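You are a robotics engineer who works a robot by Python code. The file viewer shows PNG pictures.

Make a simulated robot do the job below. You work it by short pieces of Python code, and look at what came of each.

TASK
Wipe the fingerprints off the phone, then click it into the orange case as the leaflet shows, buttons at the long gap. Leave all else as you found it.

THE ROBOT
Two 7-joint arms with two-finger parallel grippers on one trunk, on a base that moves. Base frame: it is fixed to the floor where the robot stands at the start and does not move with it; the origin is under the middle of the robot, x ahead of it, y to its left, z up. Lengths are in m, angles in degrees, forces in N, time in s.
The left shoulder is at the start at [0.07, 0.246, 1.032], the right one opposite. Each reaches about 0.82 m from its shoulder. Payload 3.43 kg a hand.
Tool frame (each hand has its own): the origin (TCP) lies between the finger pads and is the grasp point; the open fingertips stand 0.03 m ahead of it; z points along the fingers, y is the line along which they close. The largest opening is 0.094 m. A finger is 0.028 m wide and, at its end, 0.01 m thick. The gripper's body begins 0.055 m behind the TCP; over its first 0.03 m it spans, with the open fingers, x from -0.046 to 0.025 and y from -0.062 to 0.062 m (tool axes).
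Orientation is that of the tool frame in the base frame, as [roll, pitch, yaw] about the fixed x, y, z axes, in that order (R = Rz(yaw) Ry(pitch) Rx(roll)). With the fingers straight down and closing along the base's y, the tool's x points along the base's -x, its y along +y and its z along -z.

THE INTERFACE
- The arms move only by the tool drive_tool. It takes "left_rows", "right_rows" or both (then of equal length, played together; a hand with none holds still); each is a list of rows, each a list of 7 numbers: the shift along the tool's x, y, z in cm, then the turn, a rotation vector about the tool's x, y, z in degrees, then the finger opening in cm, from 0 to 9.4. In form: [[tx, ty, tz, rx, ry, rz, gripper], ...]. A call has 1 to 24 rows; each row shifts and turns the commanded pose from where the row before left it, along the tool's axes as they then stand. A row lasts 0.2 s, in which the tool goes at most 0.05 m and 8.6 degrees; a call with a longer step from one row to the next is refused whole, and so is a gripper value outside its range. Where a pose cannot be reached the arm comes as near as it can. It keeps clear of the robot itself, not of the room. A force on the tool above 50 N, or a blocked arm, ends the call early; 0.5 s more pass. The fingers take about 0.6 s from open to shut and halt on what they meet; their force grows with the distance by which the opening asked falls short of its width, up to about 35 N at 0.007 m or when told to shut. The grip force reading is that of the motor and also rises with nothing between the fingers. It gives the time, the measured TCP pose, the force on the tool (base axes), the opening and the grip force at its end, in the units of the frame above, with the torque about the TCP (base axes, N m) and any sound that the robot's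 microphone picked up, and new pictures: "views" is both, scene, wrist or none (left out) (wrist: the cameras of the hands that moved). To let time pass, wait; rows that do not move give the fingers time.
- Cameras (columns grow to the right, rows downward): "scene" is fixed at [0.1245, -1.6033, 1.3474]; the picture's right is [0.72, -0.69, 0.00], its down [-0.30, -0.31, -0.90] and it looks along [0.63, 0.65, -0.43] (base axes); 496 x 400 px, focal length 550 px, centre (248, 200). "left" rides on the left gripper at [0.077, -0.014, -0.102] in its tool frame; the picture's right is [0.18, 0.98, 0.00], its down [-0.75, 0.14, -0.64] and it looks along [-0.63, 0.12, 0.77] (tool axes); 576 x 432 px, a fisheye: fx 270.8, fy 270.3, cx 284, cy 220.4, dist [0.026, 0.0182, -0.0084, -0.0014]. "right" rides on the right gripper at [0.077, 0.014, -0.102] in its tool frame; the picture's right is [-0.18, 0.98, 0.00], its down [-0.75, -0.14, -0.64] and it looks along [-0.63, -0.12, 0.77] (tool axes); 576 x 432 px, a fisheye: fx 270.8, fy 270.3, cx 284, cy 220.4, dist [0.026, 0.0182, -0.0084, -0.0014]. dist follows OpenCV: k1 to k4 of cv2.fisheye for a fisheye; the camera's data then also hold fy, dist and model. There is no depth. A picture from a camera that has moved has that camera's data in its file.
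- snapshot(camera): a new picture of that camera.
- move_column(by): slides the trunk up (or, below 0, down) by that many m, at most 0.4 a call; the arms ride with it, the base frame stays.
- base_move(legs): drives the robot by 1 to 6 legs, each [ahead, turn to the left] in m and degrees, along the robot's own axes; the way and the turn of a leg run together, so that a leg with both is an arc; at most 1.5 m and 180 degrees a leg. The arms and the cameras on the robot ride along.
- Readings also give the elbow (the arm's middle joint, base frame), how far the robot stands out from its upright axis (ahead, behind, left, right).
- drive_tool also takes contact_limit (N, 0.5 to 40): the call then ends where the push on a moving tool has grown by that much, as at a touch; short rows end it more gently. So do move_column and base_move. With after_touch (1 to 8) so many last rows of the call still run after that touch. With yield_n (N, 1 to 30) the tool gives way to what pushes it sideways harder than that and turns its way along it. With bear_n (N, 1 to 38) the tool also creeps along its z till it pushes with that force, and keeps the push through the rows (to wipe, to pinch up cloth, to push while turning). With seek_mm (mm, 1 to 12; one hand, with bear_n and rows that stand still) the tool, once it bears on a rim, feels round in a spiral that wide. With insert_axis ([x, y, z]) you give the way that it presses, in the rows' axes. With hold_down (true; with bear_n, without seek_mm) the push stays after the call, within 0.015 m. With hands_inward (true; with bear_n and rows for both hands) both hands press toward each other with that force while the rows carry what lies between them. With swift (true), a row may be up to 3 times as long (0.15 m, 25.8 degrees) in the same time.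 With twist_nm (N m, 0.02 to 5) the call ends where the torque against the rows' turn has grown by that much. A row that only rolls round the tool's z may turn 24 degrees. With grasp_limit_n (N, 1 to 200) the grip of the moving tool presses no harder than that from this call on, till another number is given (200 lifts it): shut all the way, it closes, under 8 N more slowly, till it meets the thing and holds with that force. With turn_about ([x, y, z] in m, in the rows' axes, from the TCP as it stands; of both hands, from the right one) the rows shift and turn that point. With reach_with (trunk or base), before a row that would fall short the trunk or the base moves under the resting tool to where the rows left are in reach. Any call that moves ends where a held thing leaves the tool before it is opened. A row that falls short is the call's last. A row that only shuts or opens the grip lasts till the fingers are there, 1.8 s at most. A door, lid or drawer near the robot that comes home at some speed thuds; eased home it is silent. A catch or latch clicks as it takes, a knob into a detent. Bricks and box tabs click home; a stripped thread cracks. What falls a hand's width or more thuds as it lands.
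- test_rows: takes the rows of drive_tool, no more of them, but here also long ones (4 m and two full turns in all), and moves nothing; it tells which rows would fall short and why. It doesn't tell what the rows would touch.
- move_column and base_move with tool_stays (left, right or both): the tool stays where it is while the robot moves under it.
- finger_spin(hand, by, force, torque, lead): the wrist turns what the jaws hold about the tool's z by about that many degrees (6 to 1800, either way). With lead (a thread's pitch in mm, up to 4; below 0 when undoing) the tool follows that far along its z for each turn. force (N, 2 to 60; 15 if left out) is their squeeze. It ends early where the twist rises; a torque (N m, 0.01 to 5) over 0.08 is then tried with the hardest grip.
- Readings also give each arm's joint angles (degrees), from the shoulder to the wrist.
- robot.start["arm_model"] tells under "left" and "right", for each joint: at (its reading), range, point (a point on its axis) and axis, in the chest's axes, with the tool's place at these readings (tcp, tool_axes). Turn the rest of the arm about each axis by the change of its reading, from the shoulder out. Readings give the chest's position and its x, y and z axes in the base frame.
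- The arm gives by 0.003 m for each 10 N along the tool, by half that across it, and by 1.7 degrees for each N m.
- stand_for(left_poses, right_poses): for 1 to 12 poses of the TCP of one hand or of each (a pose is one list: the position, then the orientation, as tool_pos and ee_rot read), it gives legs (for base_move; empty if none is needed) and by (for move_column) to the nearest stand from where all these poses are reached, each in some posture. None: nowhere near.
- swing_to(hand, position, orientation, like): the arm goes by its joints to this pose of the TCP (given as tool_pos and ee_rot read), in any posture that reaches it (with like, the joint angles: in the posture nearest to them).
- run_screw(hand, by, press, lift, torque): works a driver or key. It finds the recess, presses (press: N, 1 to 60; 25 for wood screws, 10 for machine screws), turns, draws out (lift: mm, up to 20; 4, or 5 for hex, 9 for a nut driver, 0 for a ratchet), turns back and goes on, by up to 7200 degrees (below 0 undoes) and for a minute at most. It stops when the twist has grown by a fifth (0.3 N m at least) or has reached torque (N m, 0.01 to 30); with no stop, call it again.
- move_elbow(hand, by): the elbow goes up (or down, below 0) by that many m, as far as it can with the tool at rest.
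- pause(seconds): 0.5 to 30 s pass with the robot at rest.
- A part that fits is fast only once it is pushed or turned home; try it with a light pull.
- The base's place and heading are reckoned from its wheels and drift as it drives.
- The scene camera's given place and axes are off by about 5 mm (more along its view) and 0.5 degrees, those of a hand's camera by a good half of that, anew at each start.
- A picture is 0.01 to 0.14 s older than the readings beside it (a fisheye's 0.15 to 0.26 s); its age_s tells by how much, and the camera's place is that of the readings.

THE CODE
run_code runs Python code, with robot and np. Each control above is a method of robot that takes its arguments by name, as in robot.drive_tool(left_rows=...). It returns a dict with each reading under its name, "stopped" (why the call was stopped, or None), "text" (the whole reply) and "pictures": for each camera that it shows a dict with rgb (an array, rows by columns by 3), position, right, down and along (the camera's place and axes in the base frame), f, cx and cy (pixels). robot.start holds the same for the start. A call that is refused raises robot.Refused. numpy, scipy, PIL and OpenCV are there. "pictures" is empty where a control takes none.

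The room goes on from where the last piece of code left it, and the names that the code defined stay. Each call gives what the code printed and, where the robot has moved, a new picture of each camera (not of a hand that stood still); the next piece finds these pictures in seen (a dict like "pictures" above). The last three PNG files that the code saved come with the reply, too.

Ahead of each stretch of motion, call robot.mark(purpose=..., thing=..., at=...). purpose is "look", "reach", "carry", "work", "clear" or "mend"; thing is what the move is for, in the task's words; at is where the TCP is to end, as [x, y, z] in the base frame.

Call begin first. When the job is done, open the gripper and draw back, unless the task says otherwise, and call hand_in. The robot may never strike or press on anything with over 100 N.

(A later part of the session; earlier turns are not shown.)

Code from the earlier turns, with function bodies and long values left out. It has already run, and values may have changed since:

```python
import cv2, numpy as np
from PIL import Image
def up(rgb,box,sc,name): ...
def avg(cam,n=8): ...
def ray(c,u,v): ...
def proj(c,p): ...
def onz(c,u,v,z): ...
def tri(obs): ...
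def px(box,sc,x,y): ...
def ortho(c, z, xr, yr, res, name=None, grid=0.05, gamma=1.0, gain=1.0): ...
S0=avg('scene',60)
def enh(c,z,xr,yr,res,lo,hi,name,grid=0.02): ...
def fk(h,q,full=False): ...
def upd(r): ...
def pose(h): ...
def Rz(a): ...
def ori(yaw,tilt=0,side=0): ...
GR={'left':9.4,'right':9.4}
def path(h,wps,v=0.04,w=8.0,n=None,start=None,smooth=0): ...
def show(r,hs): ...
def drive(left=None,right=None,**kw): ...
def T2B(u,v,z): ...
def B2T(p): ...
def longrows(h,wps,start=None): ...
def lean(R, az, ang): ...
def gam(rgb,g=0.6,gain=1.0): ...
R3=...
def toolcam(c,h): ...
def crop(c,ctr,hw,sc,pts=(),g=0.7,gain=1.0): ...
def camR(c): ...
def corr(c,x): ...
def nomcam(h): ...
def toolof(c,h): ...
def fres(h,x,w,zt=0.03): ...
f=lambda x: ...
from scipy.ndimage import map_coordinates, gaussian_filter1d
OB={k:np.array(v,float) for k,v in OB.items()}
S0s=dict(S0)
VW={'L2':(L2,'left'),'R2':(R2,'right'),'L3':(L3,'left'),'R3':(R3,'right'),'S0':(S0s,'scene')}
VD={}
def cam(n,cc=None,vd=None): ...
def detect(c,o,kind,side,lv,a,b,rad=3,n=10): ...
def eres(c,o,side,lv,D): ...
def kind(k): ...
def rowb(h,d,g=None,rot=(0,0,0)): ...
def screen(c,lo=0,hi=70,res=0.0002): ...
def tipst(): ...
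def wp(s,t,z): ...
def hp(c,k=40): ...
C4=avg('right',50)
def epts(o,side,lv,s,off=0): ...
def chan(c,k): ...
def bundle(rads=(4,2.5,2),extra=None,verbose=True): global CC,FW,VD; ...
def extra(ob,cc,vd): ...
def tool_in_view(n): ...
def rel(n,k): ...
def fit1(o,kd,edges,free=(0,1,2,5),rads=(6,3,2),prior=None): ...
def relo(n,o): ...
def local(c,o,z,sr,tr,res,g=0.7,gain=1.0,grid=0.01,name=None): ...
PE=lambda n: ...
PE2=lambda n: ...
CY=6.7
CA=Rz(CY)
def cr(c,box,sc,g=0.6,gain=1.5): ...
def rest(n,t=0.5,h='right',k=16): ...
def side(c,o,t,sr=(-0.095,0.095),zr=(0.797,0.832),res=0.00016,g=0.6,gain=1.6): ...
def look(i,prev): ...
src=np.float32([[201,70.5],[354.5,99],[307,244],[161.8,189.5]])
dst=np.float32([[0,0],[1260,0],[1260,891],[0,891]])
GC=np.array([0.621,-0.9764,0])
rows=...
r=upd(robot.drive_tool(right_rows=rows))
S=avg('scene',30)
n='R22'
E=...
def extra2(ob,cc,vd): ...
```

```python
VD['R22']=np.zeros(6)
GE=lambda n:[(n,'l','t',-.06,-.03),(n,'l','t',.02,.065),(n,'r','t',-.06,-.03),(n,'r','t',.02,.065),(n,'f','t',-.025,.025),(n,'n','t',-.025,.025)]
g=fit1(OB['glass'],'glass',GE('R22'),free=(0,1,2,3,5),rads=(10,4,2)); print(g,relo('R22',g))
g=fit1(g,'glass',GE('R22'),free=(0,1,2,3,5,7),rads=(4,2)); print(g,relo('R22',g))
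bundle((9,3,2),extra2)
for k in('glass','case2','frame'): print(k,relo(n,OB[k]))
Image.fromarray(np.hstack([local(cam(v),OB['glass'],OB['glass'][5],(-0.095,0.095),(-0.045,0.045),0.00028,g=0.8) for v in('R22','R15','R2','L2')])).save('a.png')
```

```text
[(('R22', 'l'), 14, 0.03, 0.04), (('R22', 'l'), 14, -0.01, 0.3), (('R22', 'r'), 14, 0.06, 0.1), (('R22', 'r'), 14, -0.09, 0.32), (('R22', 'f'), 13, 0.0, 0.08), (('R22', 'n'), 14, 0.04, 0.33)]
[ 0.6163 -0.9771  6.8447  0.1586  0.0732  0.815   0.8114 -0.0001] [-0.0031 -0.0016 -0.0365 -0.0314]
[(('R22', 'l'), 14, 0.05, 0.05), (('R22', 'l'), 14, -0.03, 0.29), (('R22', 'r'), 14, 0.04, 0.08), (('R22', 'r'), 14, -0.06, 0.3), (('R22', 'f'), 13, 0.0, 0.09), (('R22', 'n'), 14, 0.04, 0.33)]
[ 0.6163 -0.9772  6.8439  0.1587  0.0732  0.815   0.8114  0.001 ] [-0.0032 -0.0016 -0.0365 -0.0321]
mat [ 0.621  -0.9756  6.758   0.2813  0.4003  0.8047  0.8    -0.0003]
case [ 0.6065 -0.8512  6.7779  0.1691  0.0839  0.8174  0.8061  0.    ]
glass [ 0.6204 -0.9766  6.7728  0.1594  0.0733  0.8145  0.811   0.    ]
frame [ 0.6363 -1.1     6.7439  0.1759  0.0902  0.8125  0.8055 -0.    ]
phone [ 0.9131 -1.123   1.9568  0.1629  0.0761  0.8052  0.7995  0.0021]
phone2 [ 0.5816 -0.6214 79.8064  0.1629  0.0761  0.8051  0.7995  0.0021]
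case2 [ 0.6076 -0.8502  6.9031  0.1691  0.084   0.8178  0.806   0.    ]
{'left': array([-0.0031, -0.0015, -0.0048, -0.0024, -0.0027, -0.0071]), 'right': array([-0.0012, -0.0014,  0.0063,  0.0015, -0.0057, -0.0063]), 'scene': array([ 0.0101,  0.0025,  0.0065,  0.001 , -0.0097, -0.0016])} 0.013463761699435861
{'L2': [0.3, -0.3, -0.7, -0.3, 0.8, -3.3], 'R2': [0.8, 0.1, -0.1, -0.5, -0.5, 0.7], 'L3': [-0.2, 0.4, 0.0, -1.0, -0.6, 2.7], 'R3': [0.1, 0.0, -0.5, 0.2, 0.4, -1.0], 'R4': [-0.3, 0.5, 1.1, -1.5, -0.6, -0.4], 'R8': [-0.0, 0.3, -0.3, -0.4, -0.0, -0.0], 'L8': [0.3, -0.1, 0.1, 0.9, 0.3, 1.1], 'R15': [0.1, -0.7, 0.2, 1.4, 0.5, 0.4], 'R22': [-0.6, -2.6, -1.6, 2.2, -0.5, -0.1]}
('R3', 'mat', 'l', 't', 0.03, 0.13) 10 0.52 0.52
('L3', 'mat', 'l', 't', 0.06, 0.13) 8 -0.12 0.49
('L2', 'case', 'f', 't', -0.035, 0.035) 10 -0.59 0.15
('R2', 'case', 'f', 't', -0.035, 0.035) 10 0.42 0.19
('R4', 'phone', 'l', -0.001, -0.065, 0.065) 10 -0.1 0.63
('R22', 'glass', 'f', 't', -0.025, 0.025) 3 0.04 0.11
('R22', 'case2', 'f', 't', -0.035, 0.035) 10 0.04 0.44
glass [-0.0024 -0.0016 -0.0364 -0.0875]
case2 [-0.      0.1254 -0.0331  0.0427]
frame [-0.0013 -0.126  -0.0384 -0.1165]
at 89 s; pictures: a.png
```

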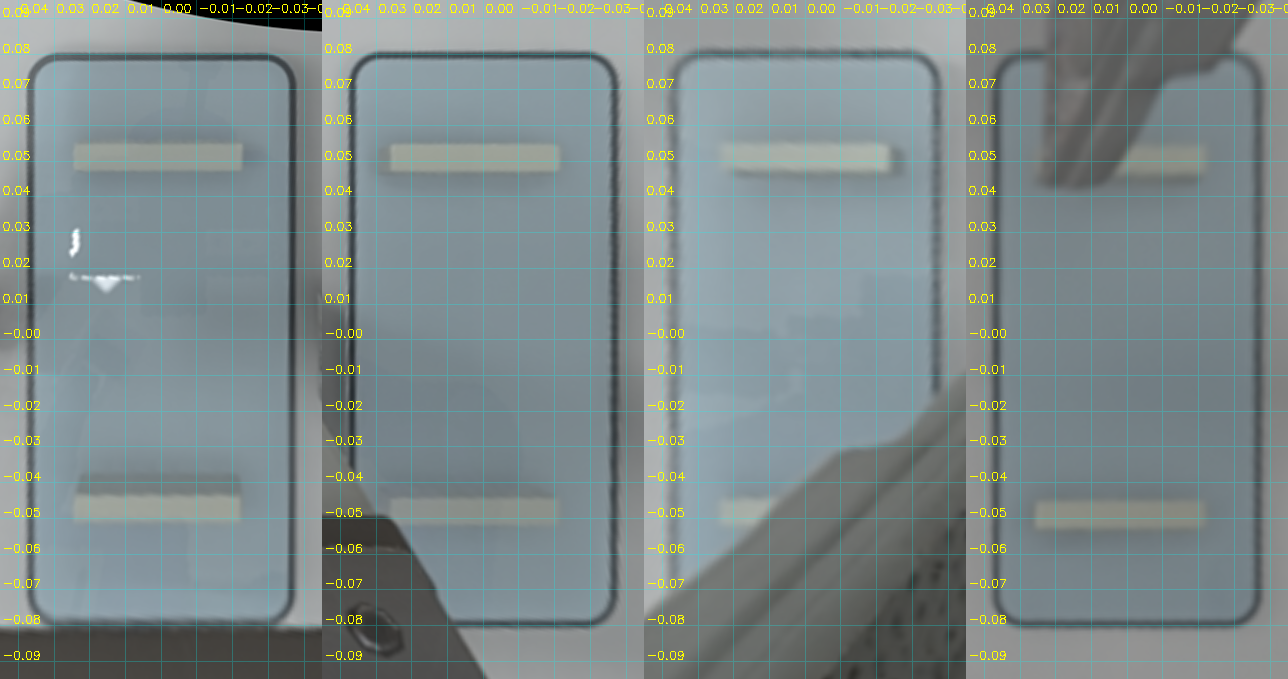

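```python
d=CA@np.array([-0.003,-0.0016,0])
r=upd(robot.drive_tool(right_rows=[rowb('right',d*0.7+[0,0,-0.003]),rowb('right',d*0.3+[0,0,-0.0035],8.4),rowb('right',(0,0,-0.0028),8.4)])); GR['right']=8.4
rest('R23')
g=fit1(g,'glass',GE('R23')[:-1],rads=(10,4,2)); print(g,relo('R23',g))
```

```text
90.2 [0.619, -0.9773, 0.8418] [179.9, -0.1, 6.9] [-0.02, -0.09, 0.04] [-0.01, -0.02, -0.02] 0.0843 None
[ 0.6192 -0.9777  0.8415]
[(('R23', 'l'), 14, 0.07, 0.07), (('R23', 'l'), 14, -0.11, 0.39), (('R23', 'r'), 14, -0.03, 0.11), (('R23', 'r'), 14, -0.02, 0.31), (('R23', 'f'), 14, -0.0, 0.23)]
[ 0.62   -0.9766  6.977   0.1587  0.0732  0.8153  0.8116  0.001 ] [ 0.0008  0.001  -0.0262  0.0625]
at 90 s; pictures: scene, right
```

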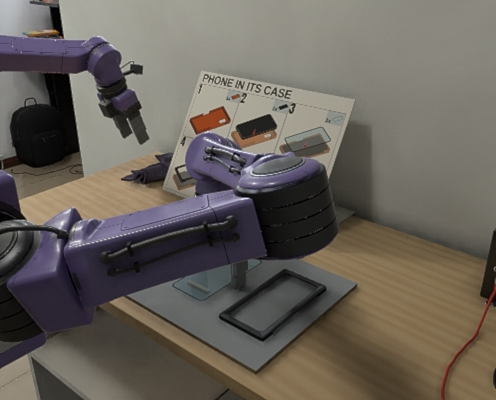

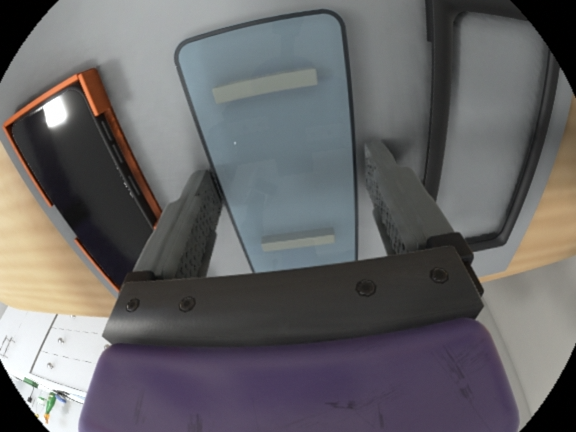

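```python
r=drive(right=[rowb('right',(0.0003,0.0006,0.0012),8.0),[0,0,0,0,0,0,0]],grasp_limit_n=7)
rest('R24')
g=fit1(g,'glass',GE('R24')[:-1],rads=(8,4,2)); GREL=relo('R24',g); print(g,GREL)
```

```text
time_s: 91.1
left_tool_pos: [0.7673, -0.4806, 0.9331]
left_ee_rot: [-179.9, -19.9, 3.3]
left_force: [-0.2, -0.2, 0.0]
left_ft_torque: [-0.01, -0.03, 0.03]
left_width: 0.0586
left_grip_force: 0.2
left_joint angles: [124.9, 44.9, 49.9, 78.5, 87.1, 75.3, 2.9]
left_elbow: [0.3785, -0.4046, 1.144]
right_tool_pos: [0.6206, -0.9772, 0.8425]
right_ee_rot: [179.9, 0.2, 6.9]
right_force: [0.8, -0.4, 0.4]
right_ft_torque: [-0.03, 0.0, -0.02]
right_width: 0.0757
right_grip_force: 5.0
right_joint angles: [110.8, 45.8, 66.8, 113.4, -52.2, -92.3, -90.9]
right_elbow: [0.4716, -1.2693, 1.1016]
right joints allow a turn about the tool's z of: [340.0, -90.0]
trunk travel left (down, up): [-0.614, 0.226]
robot x, y, heading: [0.1577, -0.8584, 5.0]
stands out: [0.704, 0.272, 0.511, 0.508]
chest position: [0.1542, -0.8615, 1.0345]
chest axes: [[0.9963, 0.086, -0.0001], [-0.086, 0.9963, 0.0], [0.0001, 0.0, 1.0]]
91.6 [0.6207, -0.9772, 0.8421] [179.9, 0.1, 6.9] [-0.13, -0.11, 0.39] [0.03, -0.04, 0.01] 0.0757 None
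[ 0.6194 -0.9767  0.8422]
[(('R24', 'l'), 14, 0.04, 0.05), (('R24', 'l'), 14, -0.08, 0.39), (('R24', 'r'), 14, 0.04, 0.11), (('R24', 'r'), 14, -0.05, 0.21), (('R24', 'f'), 14, -0.01, 1.44)]
[ 0.6188 -0.9764  6.9584  0.1587  0.0732  0.8148  0.8111  0.001 ] [-0.0006  0.0003 -0.0275  0.1058]
at 92 s; pictures: scene, right
```

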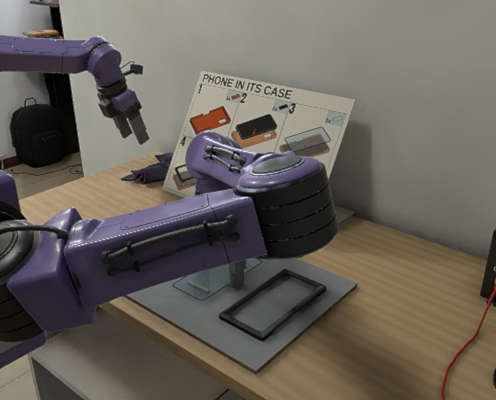

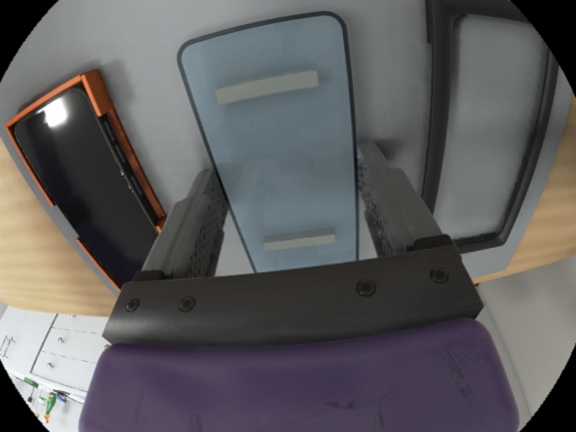

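```python
def detect(c,o,kind,side,lv,a,b,rad=3,n=10):
    s=np.linspace(a,b,n); im=chan(c,kind); out=[]
    q=proj(c,epts(o,side,lv,s)); t=proj(c,epts(o,side,lv,s+1e-4))-q; t/=np.linalg.norm(t,axis=1)[:,None]
    ou=proj(c,epts(o,side,lv,s,1e-3))-q; nn=np.stack([-t[:,1],t[:,0]],1); sc=(nn*ou).sum(1); nn*=np.sign(sc)[:,None]
    d=np.arange(-rad-5,rad+5.01,0.1)
    for i in range(n):
        pr=np.mean([map_coordinates(im,[q[i,1]+d*nn[i,1]+k*t[i,1],q[i,0]+d*nn[i,0]+k*t[i,0]],order=1,mode='nearest') for k in(-2,-1,0,1,2)],0)
        g=gaussian_filter1d(pr,max(8,8*abs(sc[i])),order=2,truncate=6) if kind=='glass' else gaussian_filter1d(pr,6,order=1)
        j=50+np.argmax(g[50:-50])
        if 50<j<len(d)-51: out.append((s[i],*(q[i]+d[j]*nn[i])))
    return np.array(out).reshape(-1,3)
CY=6.9; CA=Rz(CY); CCEN=np.array([0.607,-0.8503,0])
robot.mark(purpose='carry',thing='screen glass',at=[0.607,-0.8503,0.849])
rows=path('right',[((0.62,-0.974,0.864),ori(CY),None,0.011),(CCEN+[0,-0.004,0.869],ori(CY),None,0.025),(CCEN+[0,0,0.8545],ori(CY),None,0.005)],smooth=1)
r=upd(robot.drive_tool(right_rows=rows)); print(r['stopped'],r.get('heard'),r['right_width'],r['right_grip_force'])
rest('R25')
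CE=lambda n:[(n,'l','t',.025,.078),(n,'l','t',-.065,-.04),(n,'r','t',.063,.078),(n,'r','t',-.065,-.045),(n,'f','t',-.035,.035)]
def meas_glass(n):
    p,R=tool_in_view(n); g0=g.copy(); g0[:2]=p[:2]; g0[5]=p[2]-0.0275; g0[7]=0
    gg=fit1(g0,'glass',GE('R24')[:-1],rads=(3,2)) if n=='R24' else None
    return gg
gg=meas_glass('R24'); GREL=relo('R24',gg); print('glass in hand',GREL)
cs=OB['case2'].copy(); cs=fit1(cs,'case',CE('R25'),rads=(8,4,2)); print('case',cs,relo('R25',cs))
local(cam('R25'),cs,cs[5],(-0.095,0.095),(-0.06,0.06),0.00016,g=0.7,name='a.png');
```

```text
None None 0.0757 4.6
94.6 [0.6052, -0.8513, 0.8562] [-179.8, -0.2, 6.9] [-0.03, -0.4, -0.19] [0.06, 0.05, -0.01] 0.0757 None
[ 0.6053 -0.8492  0.8554]
[(('R24', 'l'), 14, -0.06, 0.03), (('R24', 'l'), 14, 0.04, 0.07), (('R24', 'r'), 14, 0.07, 0.07), (('R24', 'r'), 14, -0.04, 0.05), (('R24', 'f'), 14, -0.0, 0.08)]
glass in hand [-0.0006  0.0002 -0.0273 -0.0685]
[(('R25', 'l'), 14, 0.15, 0.35), (('R25', 'l'), 14, -0.2, 0.07), (('R25', 'r'), 14, -0.05, 0.05), (('R25', 'r'), 14, 0.08, 0.05), (('R25', 'f'), 14, -0.02, 0.47)]
case [ 0.6056 -0.849   6.6111  0.1691  0.084   0.8176  0.8058  0.    ] [ 0.0003  0.0002 -0.0378 -0.1097]
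at 95 s; pictures: scene, right, a.png
```

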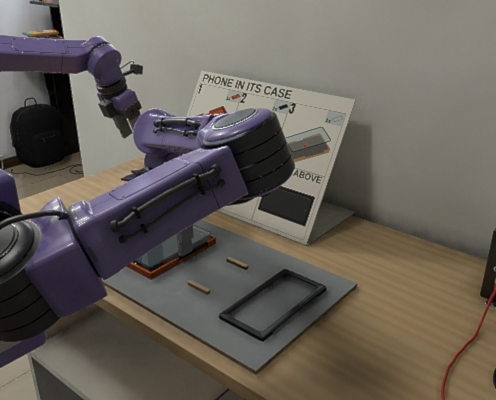

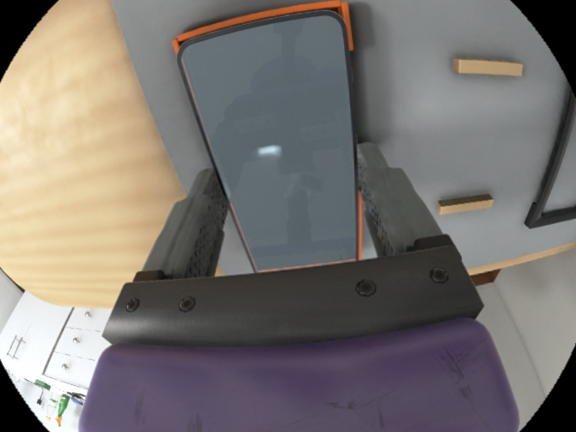

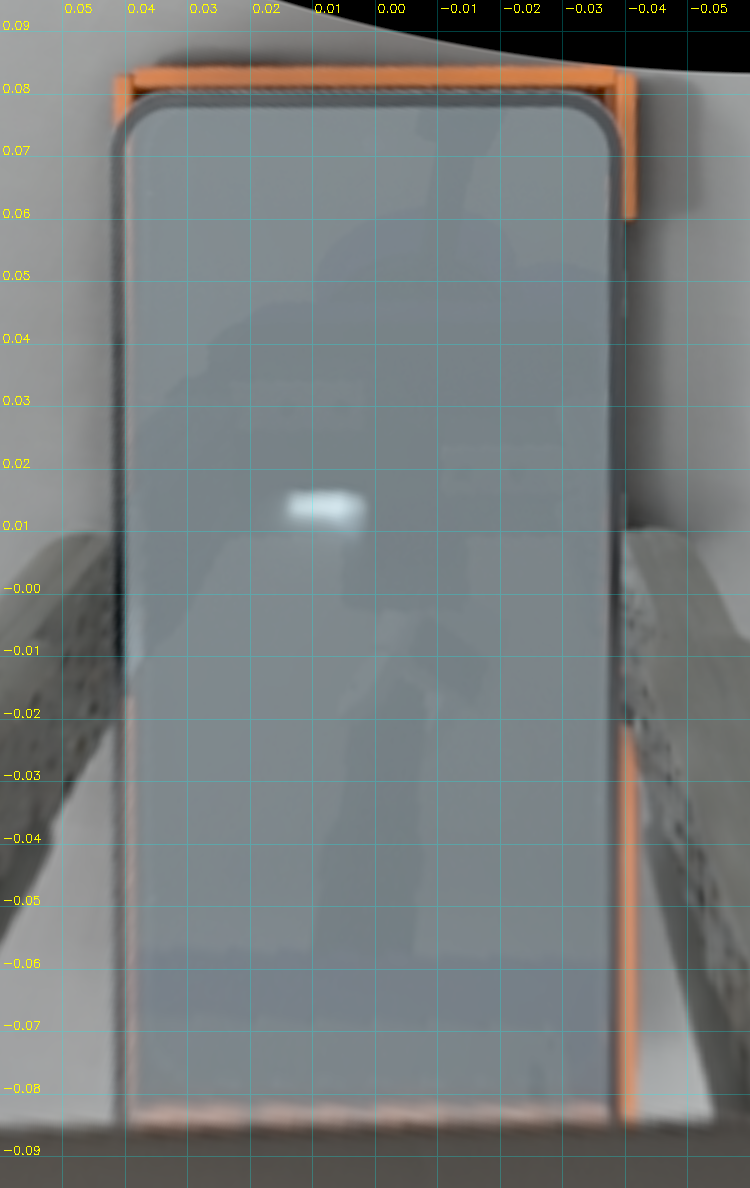

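```python
rows=[rowb('right',(0.0003,0,-0.002)),rowb('right',(0,0,-0.0015))]+[rowb('right',(0,0,-0.001))]*7+[rowb('right',(0,0,0))]*2
r=drive(right=rows,contact_limit=3)
VW['R26']=(avg('right',16),'right')
cs=fit1(cs,'case',CE('R26'),rads=(8,4,2)); print('case',cs,relo('R26',cs))
g0=gg.copy(); g0[:2]=cs[:2]; g0[5]=tool_in_view('R26')[0][2]-0.0273; g1=fit1(g0,'glass',GE('R26')[:-1],rads=(3,2)); print(relo('R26',g1))
local(cam('R26'),cs,cs[5],(-0.095,0.095),(-0.06,0.06),0.00016,g=0.7,name='a.png');
S=avg('scene',20); up(gam(S['rgb'],0.6,1.5),(115,215,225,285),9,'c.png')
```

```text
time_s: 96.3
left_tool_pos: [0.7673, -0.4805, 0.933]
left_ee_rot: [-179.9, -19.9, 3.3]
left_force: [-0.1, 0.5, 0.3]
left_ft_torque: [0.0, -0.02, 0.01]
left_width: 0.0586
left_grip_force: 0.0
left_joint angles: [124.8, 44.9, 49.9, 78.5, 87.1, 75.3, 3.0]
left_elbow: [0.378, -0.404, 1.1461]
right_tool_pos: [0.6062, -0.8495, 0.8505]
right_ee_rot: [-179.9, -0.2, 6.9]
right_force: [-0.5, 0.5, 0.0]
right_ft_torque: [-0.02, 0.01, -0.01]
right_width: 0.0757
right_grip_force: 4.7
right_joint angles: [109.5, 23.0, 70.5, 102.4, -48.3, -89.5, -81.1]
right_elbow: [0.5182, -1.1629, 1.116]
right joints allow a turn about the tool's z of: [260.0, -130.0]
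trunk travel left (down, up): [-0.614, 0.226]
robot x, y, heading: [0.1577, -0.8584, 5.0]
stands out: [0.704, 0.272, 0.511, 0.401]
chest position: [0.1552, -0.8616, 1.0353]
chest axes: [[0.9963, 0.086, -0.0001], [-0.086, 0.9963, -0.0001], [0.0001, 0.0001, 1.0]]
stopped in row 6 (right hand): the force on the tool changed by as much as was asked; the commanded pose now lies on the row's line, as far along as the tool got
[(('R26', 'l'), 14, 0.06, 0.22), (('R26', 'l'), 14, -0.1, 0.12), (('R26', 'r'), 14, -0.01, 0.08), (('R26', 'r'), 14, 0.01, 0.03), (('R26', 'f'), 14, -0.06, 0.43)]
case [ 0.6063 -0.851   6.7196  0.1691  0.084   0.8188  0.8069  0.    ] [-0.0006 -0.0007 -0.032  -0.1498]
[(('R26', 'l'), 14, 0.43, 0.08), (('R26', 'l'), 14, -0.3, 0.2), (('R26', 'r'), 14, -0.81, 0.28), (('R26', 'r'), 14, 0.51, 0.35), (('R26', 'f'), 14, -0.01, 0.27)]
[-0.0005 -0.0001 -0.0268  0.4072]
at 96 s; pictures: scene, right, a.png, c.png
```

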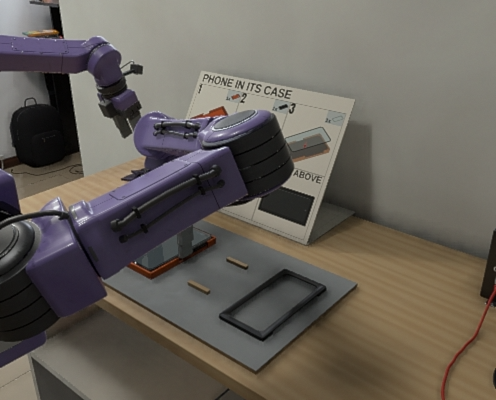

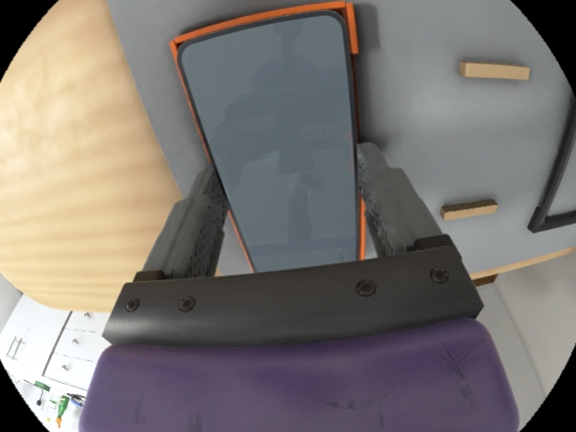

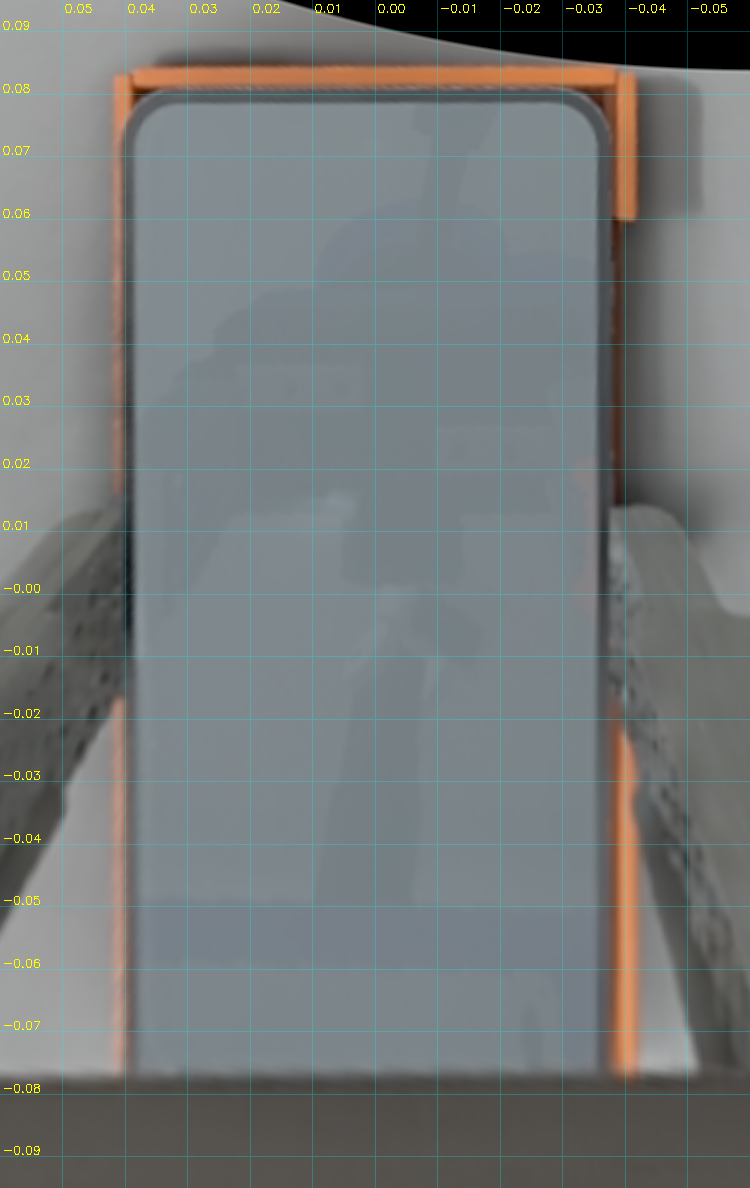

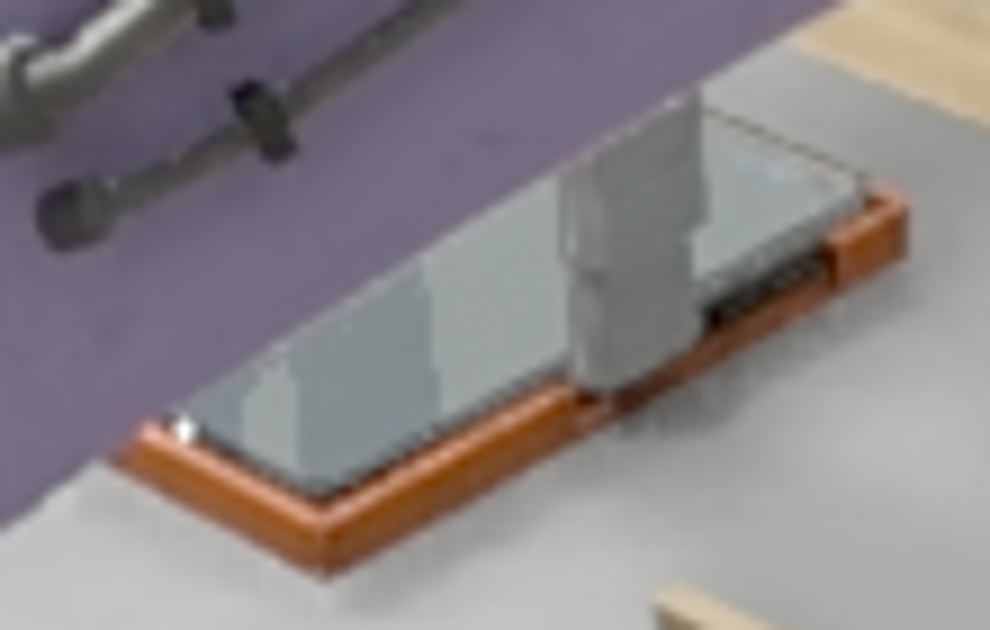

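```python
r=upd(robot.drive_tool(right_rows=[rowb('right',(0,-0.0006,0)),rowb('right',(0,0,0)),rowb('right',(0,0,0),8.6)])); GR['right']=8.6; print(r['stopped'],r.get('heard'),r['right_width'])
rest('R27')
cs=fit1(cs,'case',CE('R27'),rads=(8,4,2)); print('case',cs,relo('R27',cs))
local(cam('R27'),cs,cs[5],(-0.095,0.095),(-0.06,0.06),0.00016,g=0.7,name='a.png');
S=avg('scene',20); up(gam(S['rgb'],0.6,1.5),(115,215,225,285),9,'c.png')
```

```text
None None 0.0857
97.7 [0.6086, -0.8498, 0.8496] [-179.8, -0.2, 6.9] [-0.41, 0.26, -0.56] [0.01, -0.01, -0.06] 0.0857 None
[ 0.6066 -0.8496  0.85  ]
[(('R27', 'l'), 14, 0.09, 0.1), (('R27', 'l'), 14, -0.13, 0.07), (('R27', 'r'), 14, -0.05, 0.13), (('R27', 'r'), 14, 0.07, 0.06), (('R27', 'f'), 14, -0.03, 0.32)]
case [ 0.6052 -0.8499  6.5777  0.1691  0.084   0.8173  0.8055  0.    ] [-0.0014 -0.0002 -0.0327 -0.1416]
at 98 s; pictures: scene, right, a.png, c.png
```

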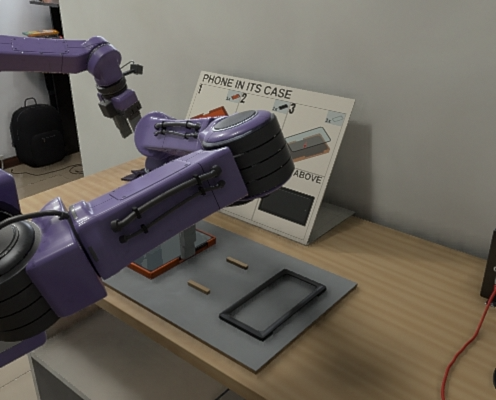

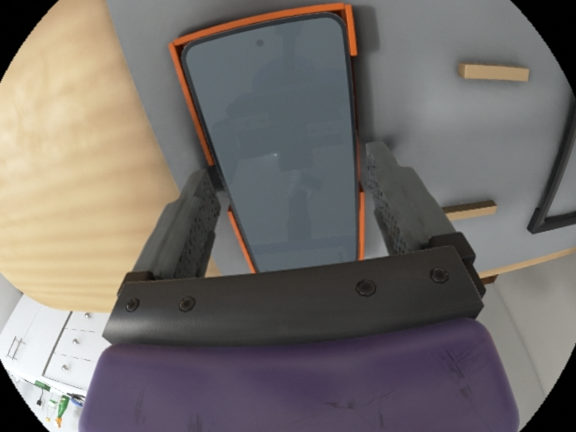

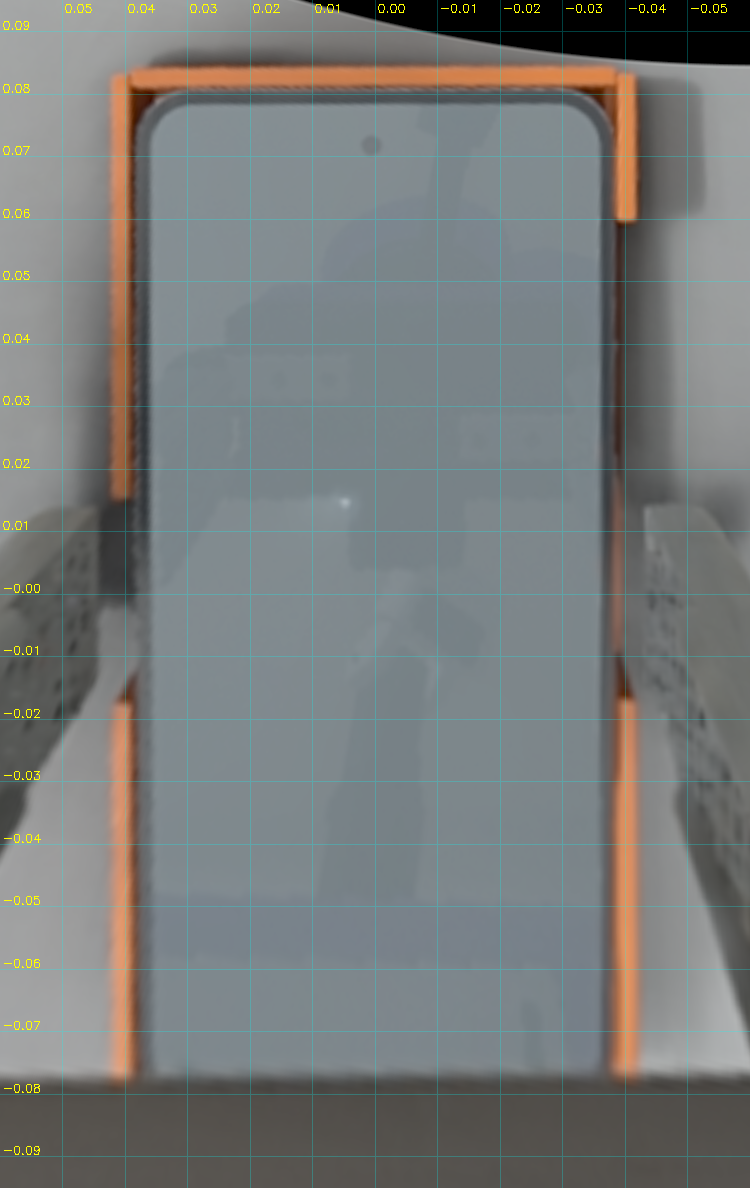

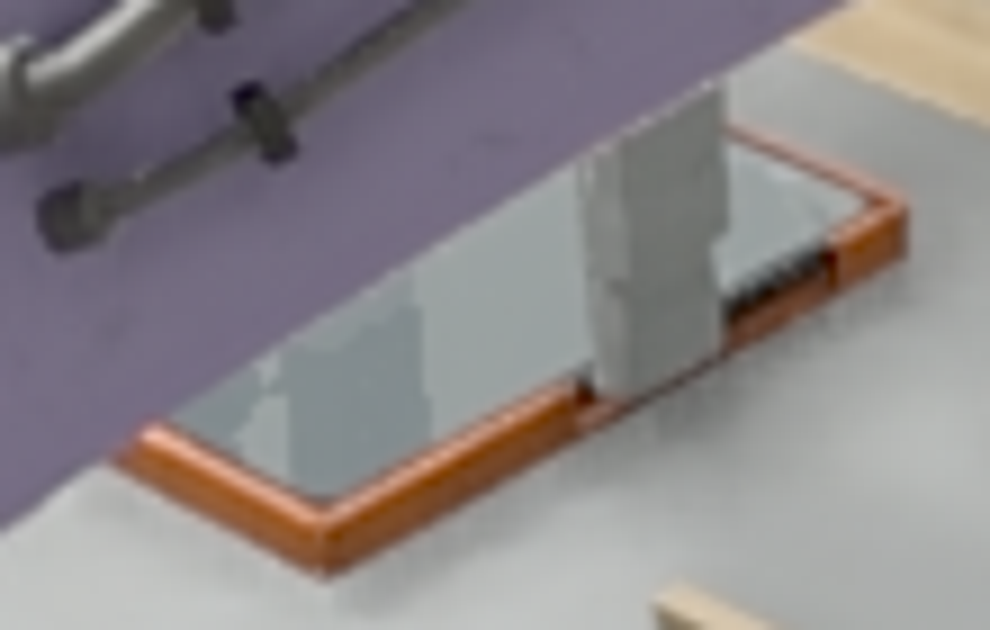

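```python
robot.mark(purpose='work',thing='screen glass',at=[0.606,-0.85,0.851])
r=upd(robot.drive_tool(right_rows=[rowb('right',(-0.0007,0,0.007)),rowb('right',(-0.0005,0,0.002)),rowb('right',(0,0,0),4.0)],grasp_limit_n=200)); GR['right']=4.0; print(r['stopped'],r.get('heard'),r['right_width'],r['right_tool_pos'])
r=drive(right=[rowb('right',(0,0,-0.003))]*2+[rowb('right',(0,0,-0.002))]*7,contact_limit=16)
VW['R28']=(avg('right',12),'right'); cs=fit1(cs,'case',CE('R28')[::2],rads=(8,4,2)); print('case',cs,relo('R28',cs))
local(cam('R28'),cs,cs[5],(-0.095,0.095),(-0.06,0.06),0.00016,g=0.7,name='a.png');
```

```text
None None 0.0405 [0.6058, -0.8507, 0.8589]
time_s: 101.5
left_tool_pos: [0.7669, -0.4803, 0.9332]
left_ee_rot: [-179.9, -20.0, 3.3]
left_force: [-0.1, 0.8, 0.6]
left_ft_torque: [0.03, 0.02, 0.03]
left_width: 0.0586
left_grip_force: 0.0
left_joint angles: [124.8, 44.9, 49.9, 78.5, 87.1, 75.3, 3.0]
left_elbow: [0.3785, -0.4053, 1.1458]
right_tool_pos: [0.6062, -0.8498, 0.8512]
right_ee_rot: [-179.9, -0.2, 7.0]
right_force: [-0.5, -0.6, 2.3]
right_ft_torque: [-0.01, 0.0, 0.02]
right_width: 0.0405
right_grip_force: 0.2
right_joint angles: [110.2, 22.8, 69.9, 102.6, -47.8, -89.0, -81.5]
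right_elbow: [0.5123, -1.1654, 1.1221]
right joints allow a turn about the tool's z of: [260.0, -130.0]
trunk travel left (down, up): [-0.615, 0.225]
robot x, y, heading: [0.1577, -0.8584, 5.0]
stands out: [0.703, 0.272, 0.511, 0.4]
chest position: [0.1548, -0.8615, 1.0351]
chest axes: [[0.9963, 0.0862, 0.0003], [-0.0862, 0.9963, -0.0001], [-0.0003, 0.0001, 1.0]]
stopped in row 9 (right hand): the force on the tool changed by as much as was asked; the commanded pose now lies on the row's line, as far along as the tool got
[(('R28', 'l'), 14, -0.01, 0.25), (('R28', 'r'), 14, -0.0, 0.06), (('R28', 'f'), 13, 0.05, 0.43)]
case [ 0.6047 -0.8493  6.4187  0.1691  0.084   0.8187  0.8069  0.    ] [ 0.0007 -0.0003 -0.0334 -0.444 ]
at 101 s; pictures: scene, right, a.png
```

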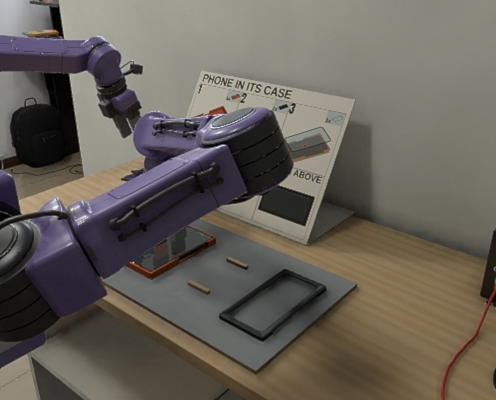

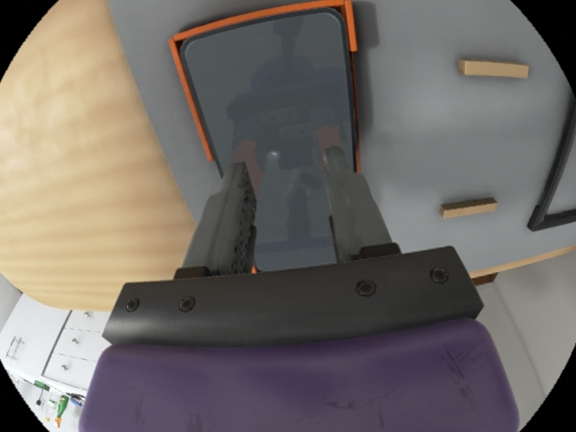

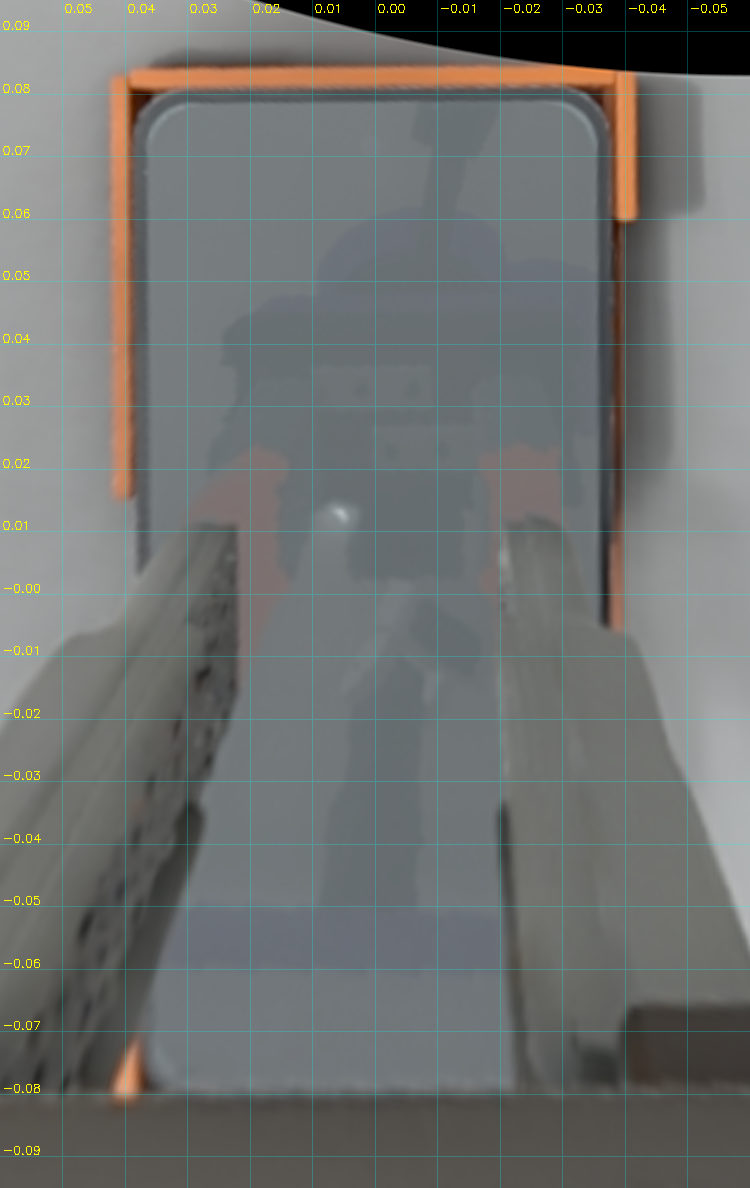

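```python
FC=np.array([0.6355,-1.0998,0]); FY=6.75
robot.mark(purpose='reach',thing='black frame',at=[0.6355,-1.0998,0.839])
rows=path('right',[((0.607,-0.856,0.868),ori(CY),4.5),((0.632,-1.075,0.872),ori(FY),9.4,0.04),(FC+[0,0.002,0.861],ori(FY),9.4),(FC+[0,0,0.8495],ori(FY),9.4,0.005)],smooth=1)
r=upd(robot.drive_tool(right_rows=rows)); GR['right']=9.4; print(r['stopped'],r.get('heard'))
rest('R29',k=24)
FE=lambda n:[(n,'l','t',.025,.08),(n,'l','t',-.075,-.05),(n,'r','t',.025,.08),(n,'r','t',-.075,-.06),(n,'f','t',-.038,.038)]
fr=fit1(OB['frame'],'frame',FE('R29'),rads=(8,4,2)); print('frame',fr,relo('R29',fr))
local(cam('R29'),fr,fr[5],(-0.095,0.098),(-0.065,0.065),0.00017,g=0.7,name='a.png');
Image.fromarray(cr(VW['R29'][0],(0,100,130,300),5,0.6,1)).save('b.png')
```

```text
None None
104.1 [0.6335, -1.1007, 0.8485] [-179.7, -0.1, 6.5] [-0.28, -0.14, 0.09] [-0.04, 0.02, 0.03] 0.0936 None
[ 0.6338 -1.1014  0.8485]
[(('R29', 'l'), 14, -0.05, 0.05), (('R29', 'l'), 14, 0.08, 0.06), (('R29', 'r'), 9, -0.03, 0.38), (('R29', 'f'), 13, -0.04, 0.38)]
frame [ 0.6349 -1.1024  6.8914  0.1759  0.0902  0.817   0.8101 -0.    ] [ 0.0009 -0.0011 -0.0314  0.3649]
at 104 s; pictures: scene, right, a.png, b.png
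```

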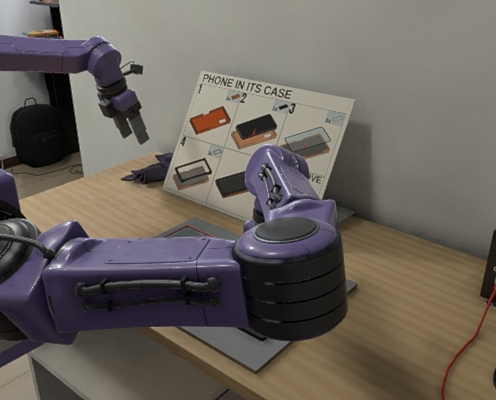

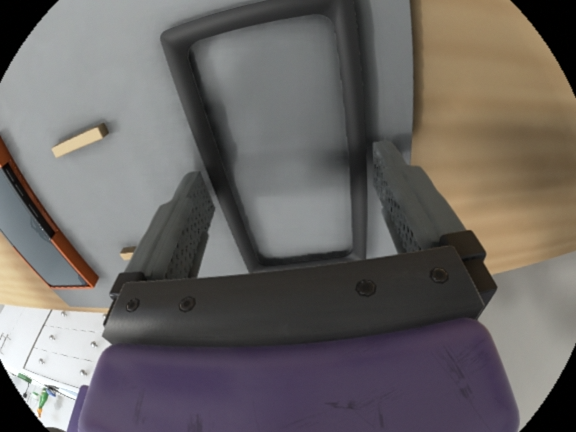

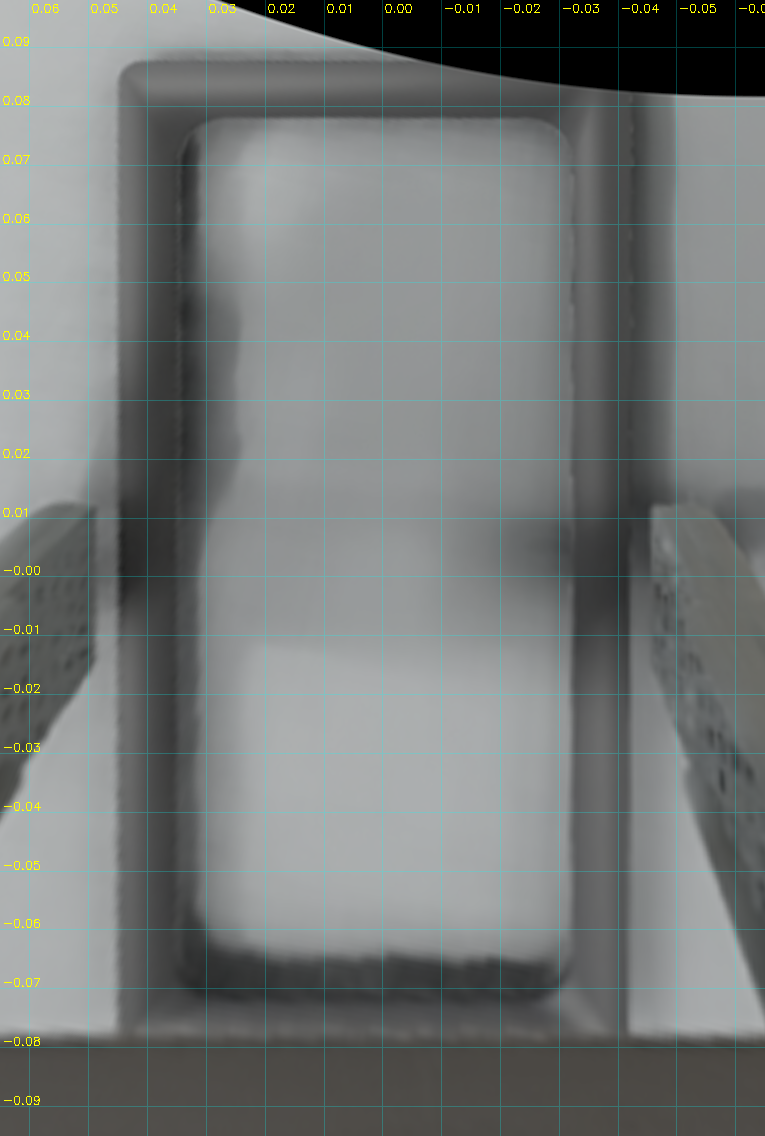

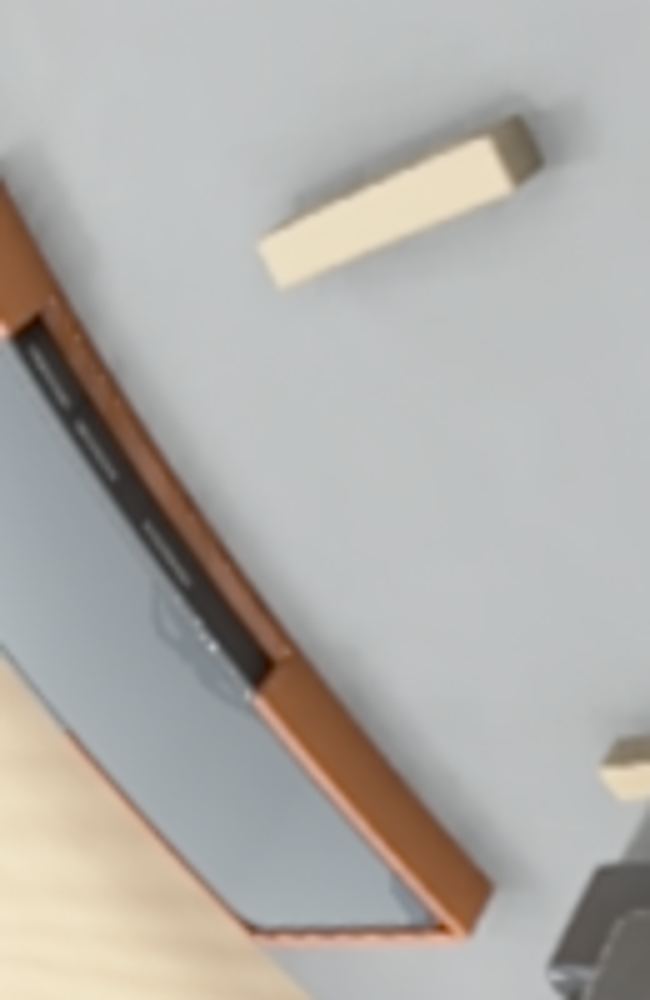

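```python
FE=lambda n:[(n,'l','t',.03,.08),(n,'l','t',-.07,-.045),(n,'r','t',-.07,-.045),(n,'f','t',.022,.04)]
fr=OB['frame'].copy(); fr[:2]=[0.6349,-1.1003]; fr=fit1(fr,'frame',FE('R29'),rads=(4,2)); print('frame',fr,relo('R29',fr))
local(cam('R29'),fr,fr[5],(-0.095,0.098),(-0.065,0.065),0.00017,g=0.7,name='a.png');
Image.fromarray(np.vstack([side(cam(v),OB['case2'],-0.0415,sr=(-0.03,0.09),res=0.0001,gain=1.1) for v in('R29','R22')])).save('b.png')
for v in('R29','R22'): print(Rz(-6.9)@(cam(v)['position']-np.r_[OB['case2'][:2],0]))
```

```text
[(('R29', 'l'), 14, -0.0, 0.06), (('R29', 'l'), 14, 0.01, 0.03), (('R29', 'r'), 14, 0.0, 0.18), (('R29', 'f'), 11, 0.84, 1.71)]
frame [ 0.6364 -1.1002  6.8335  0.1759  0.0902  0.8126  0.8057 -0.    ] [ 0.0027  0.0009 -0.0358  0.3071]
[ 0.0694 -0.266   0.9453]
[ 0.0736 -0.138   0.9478]
at 104 s; pictures: a.png, b.png
```

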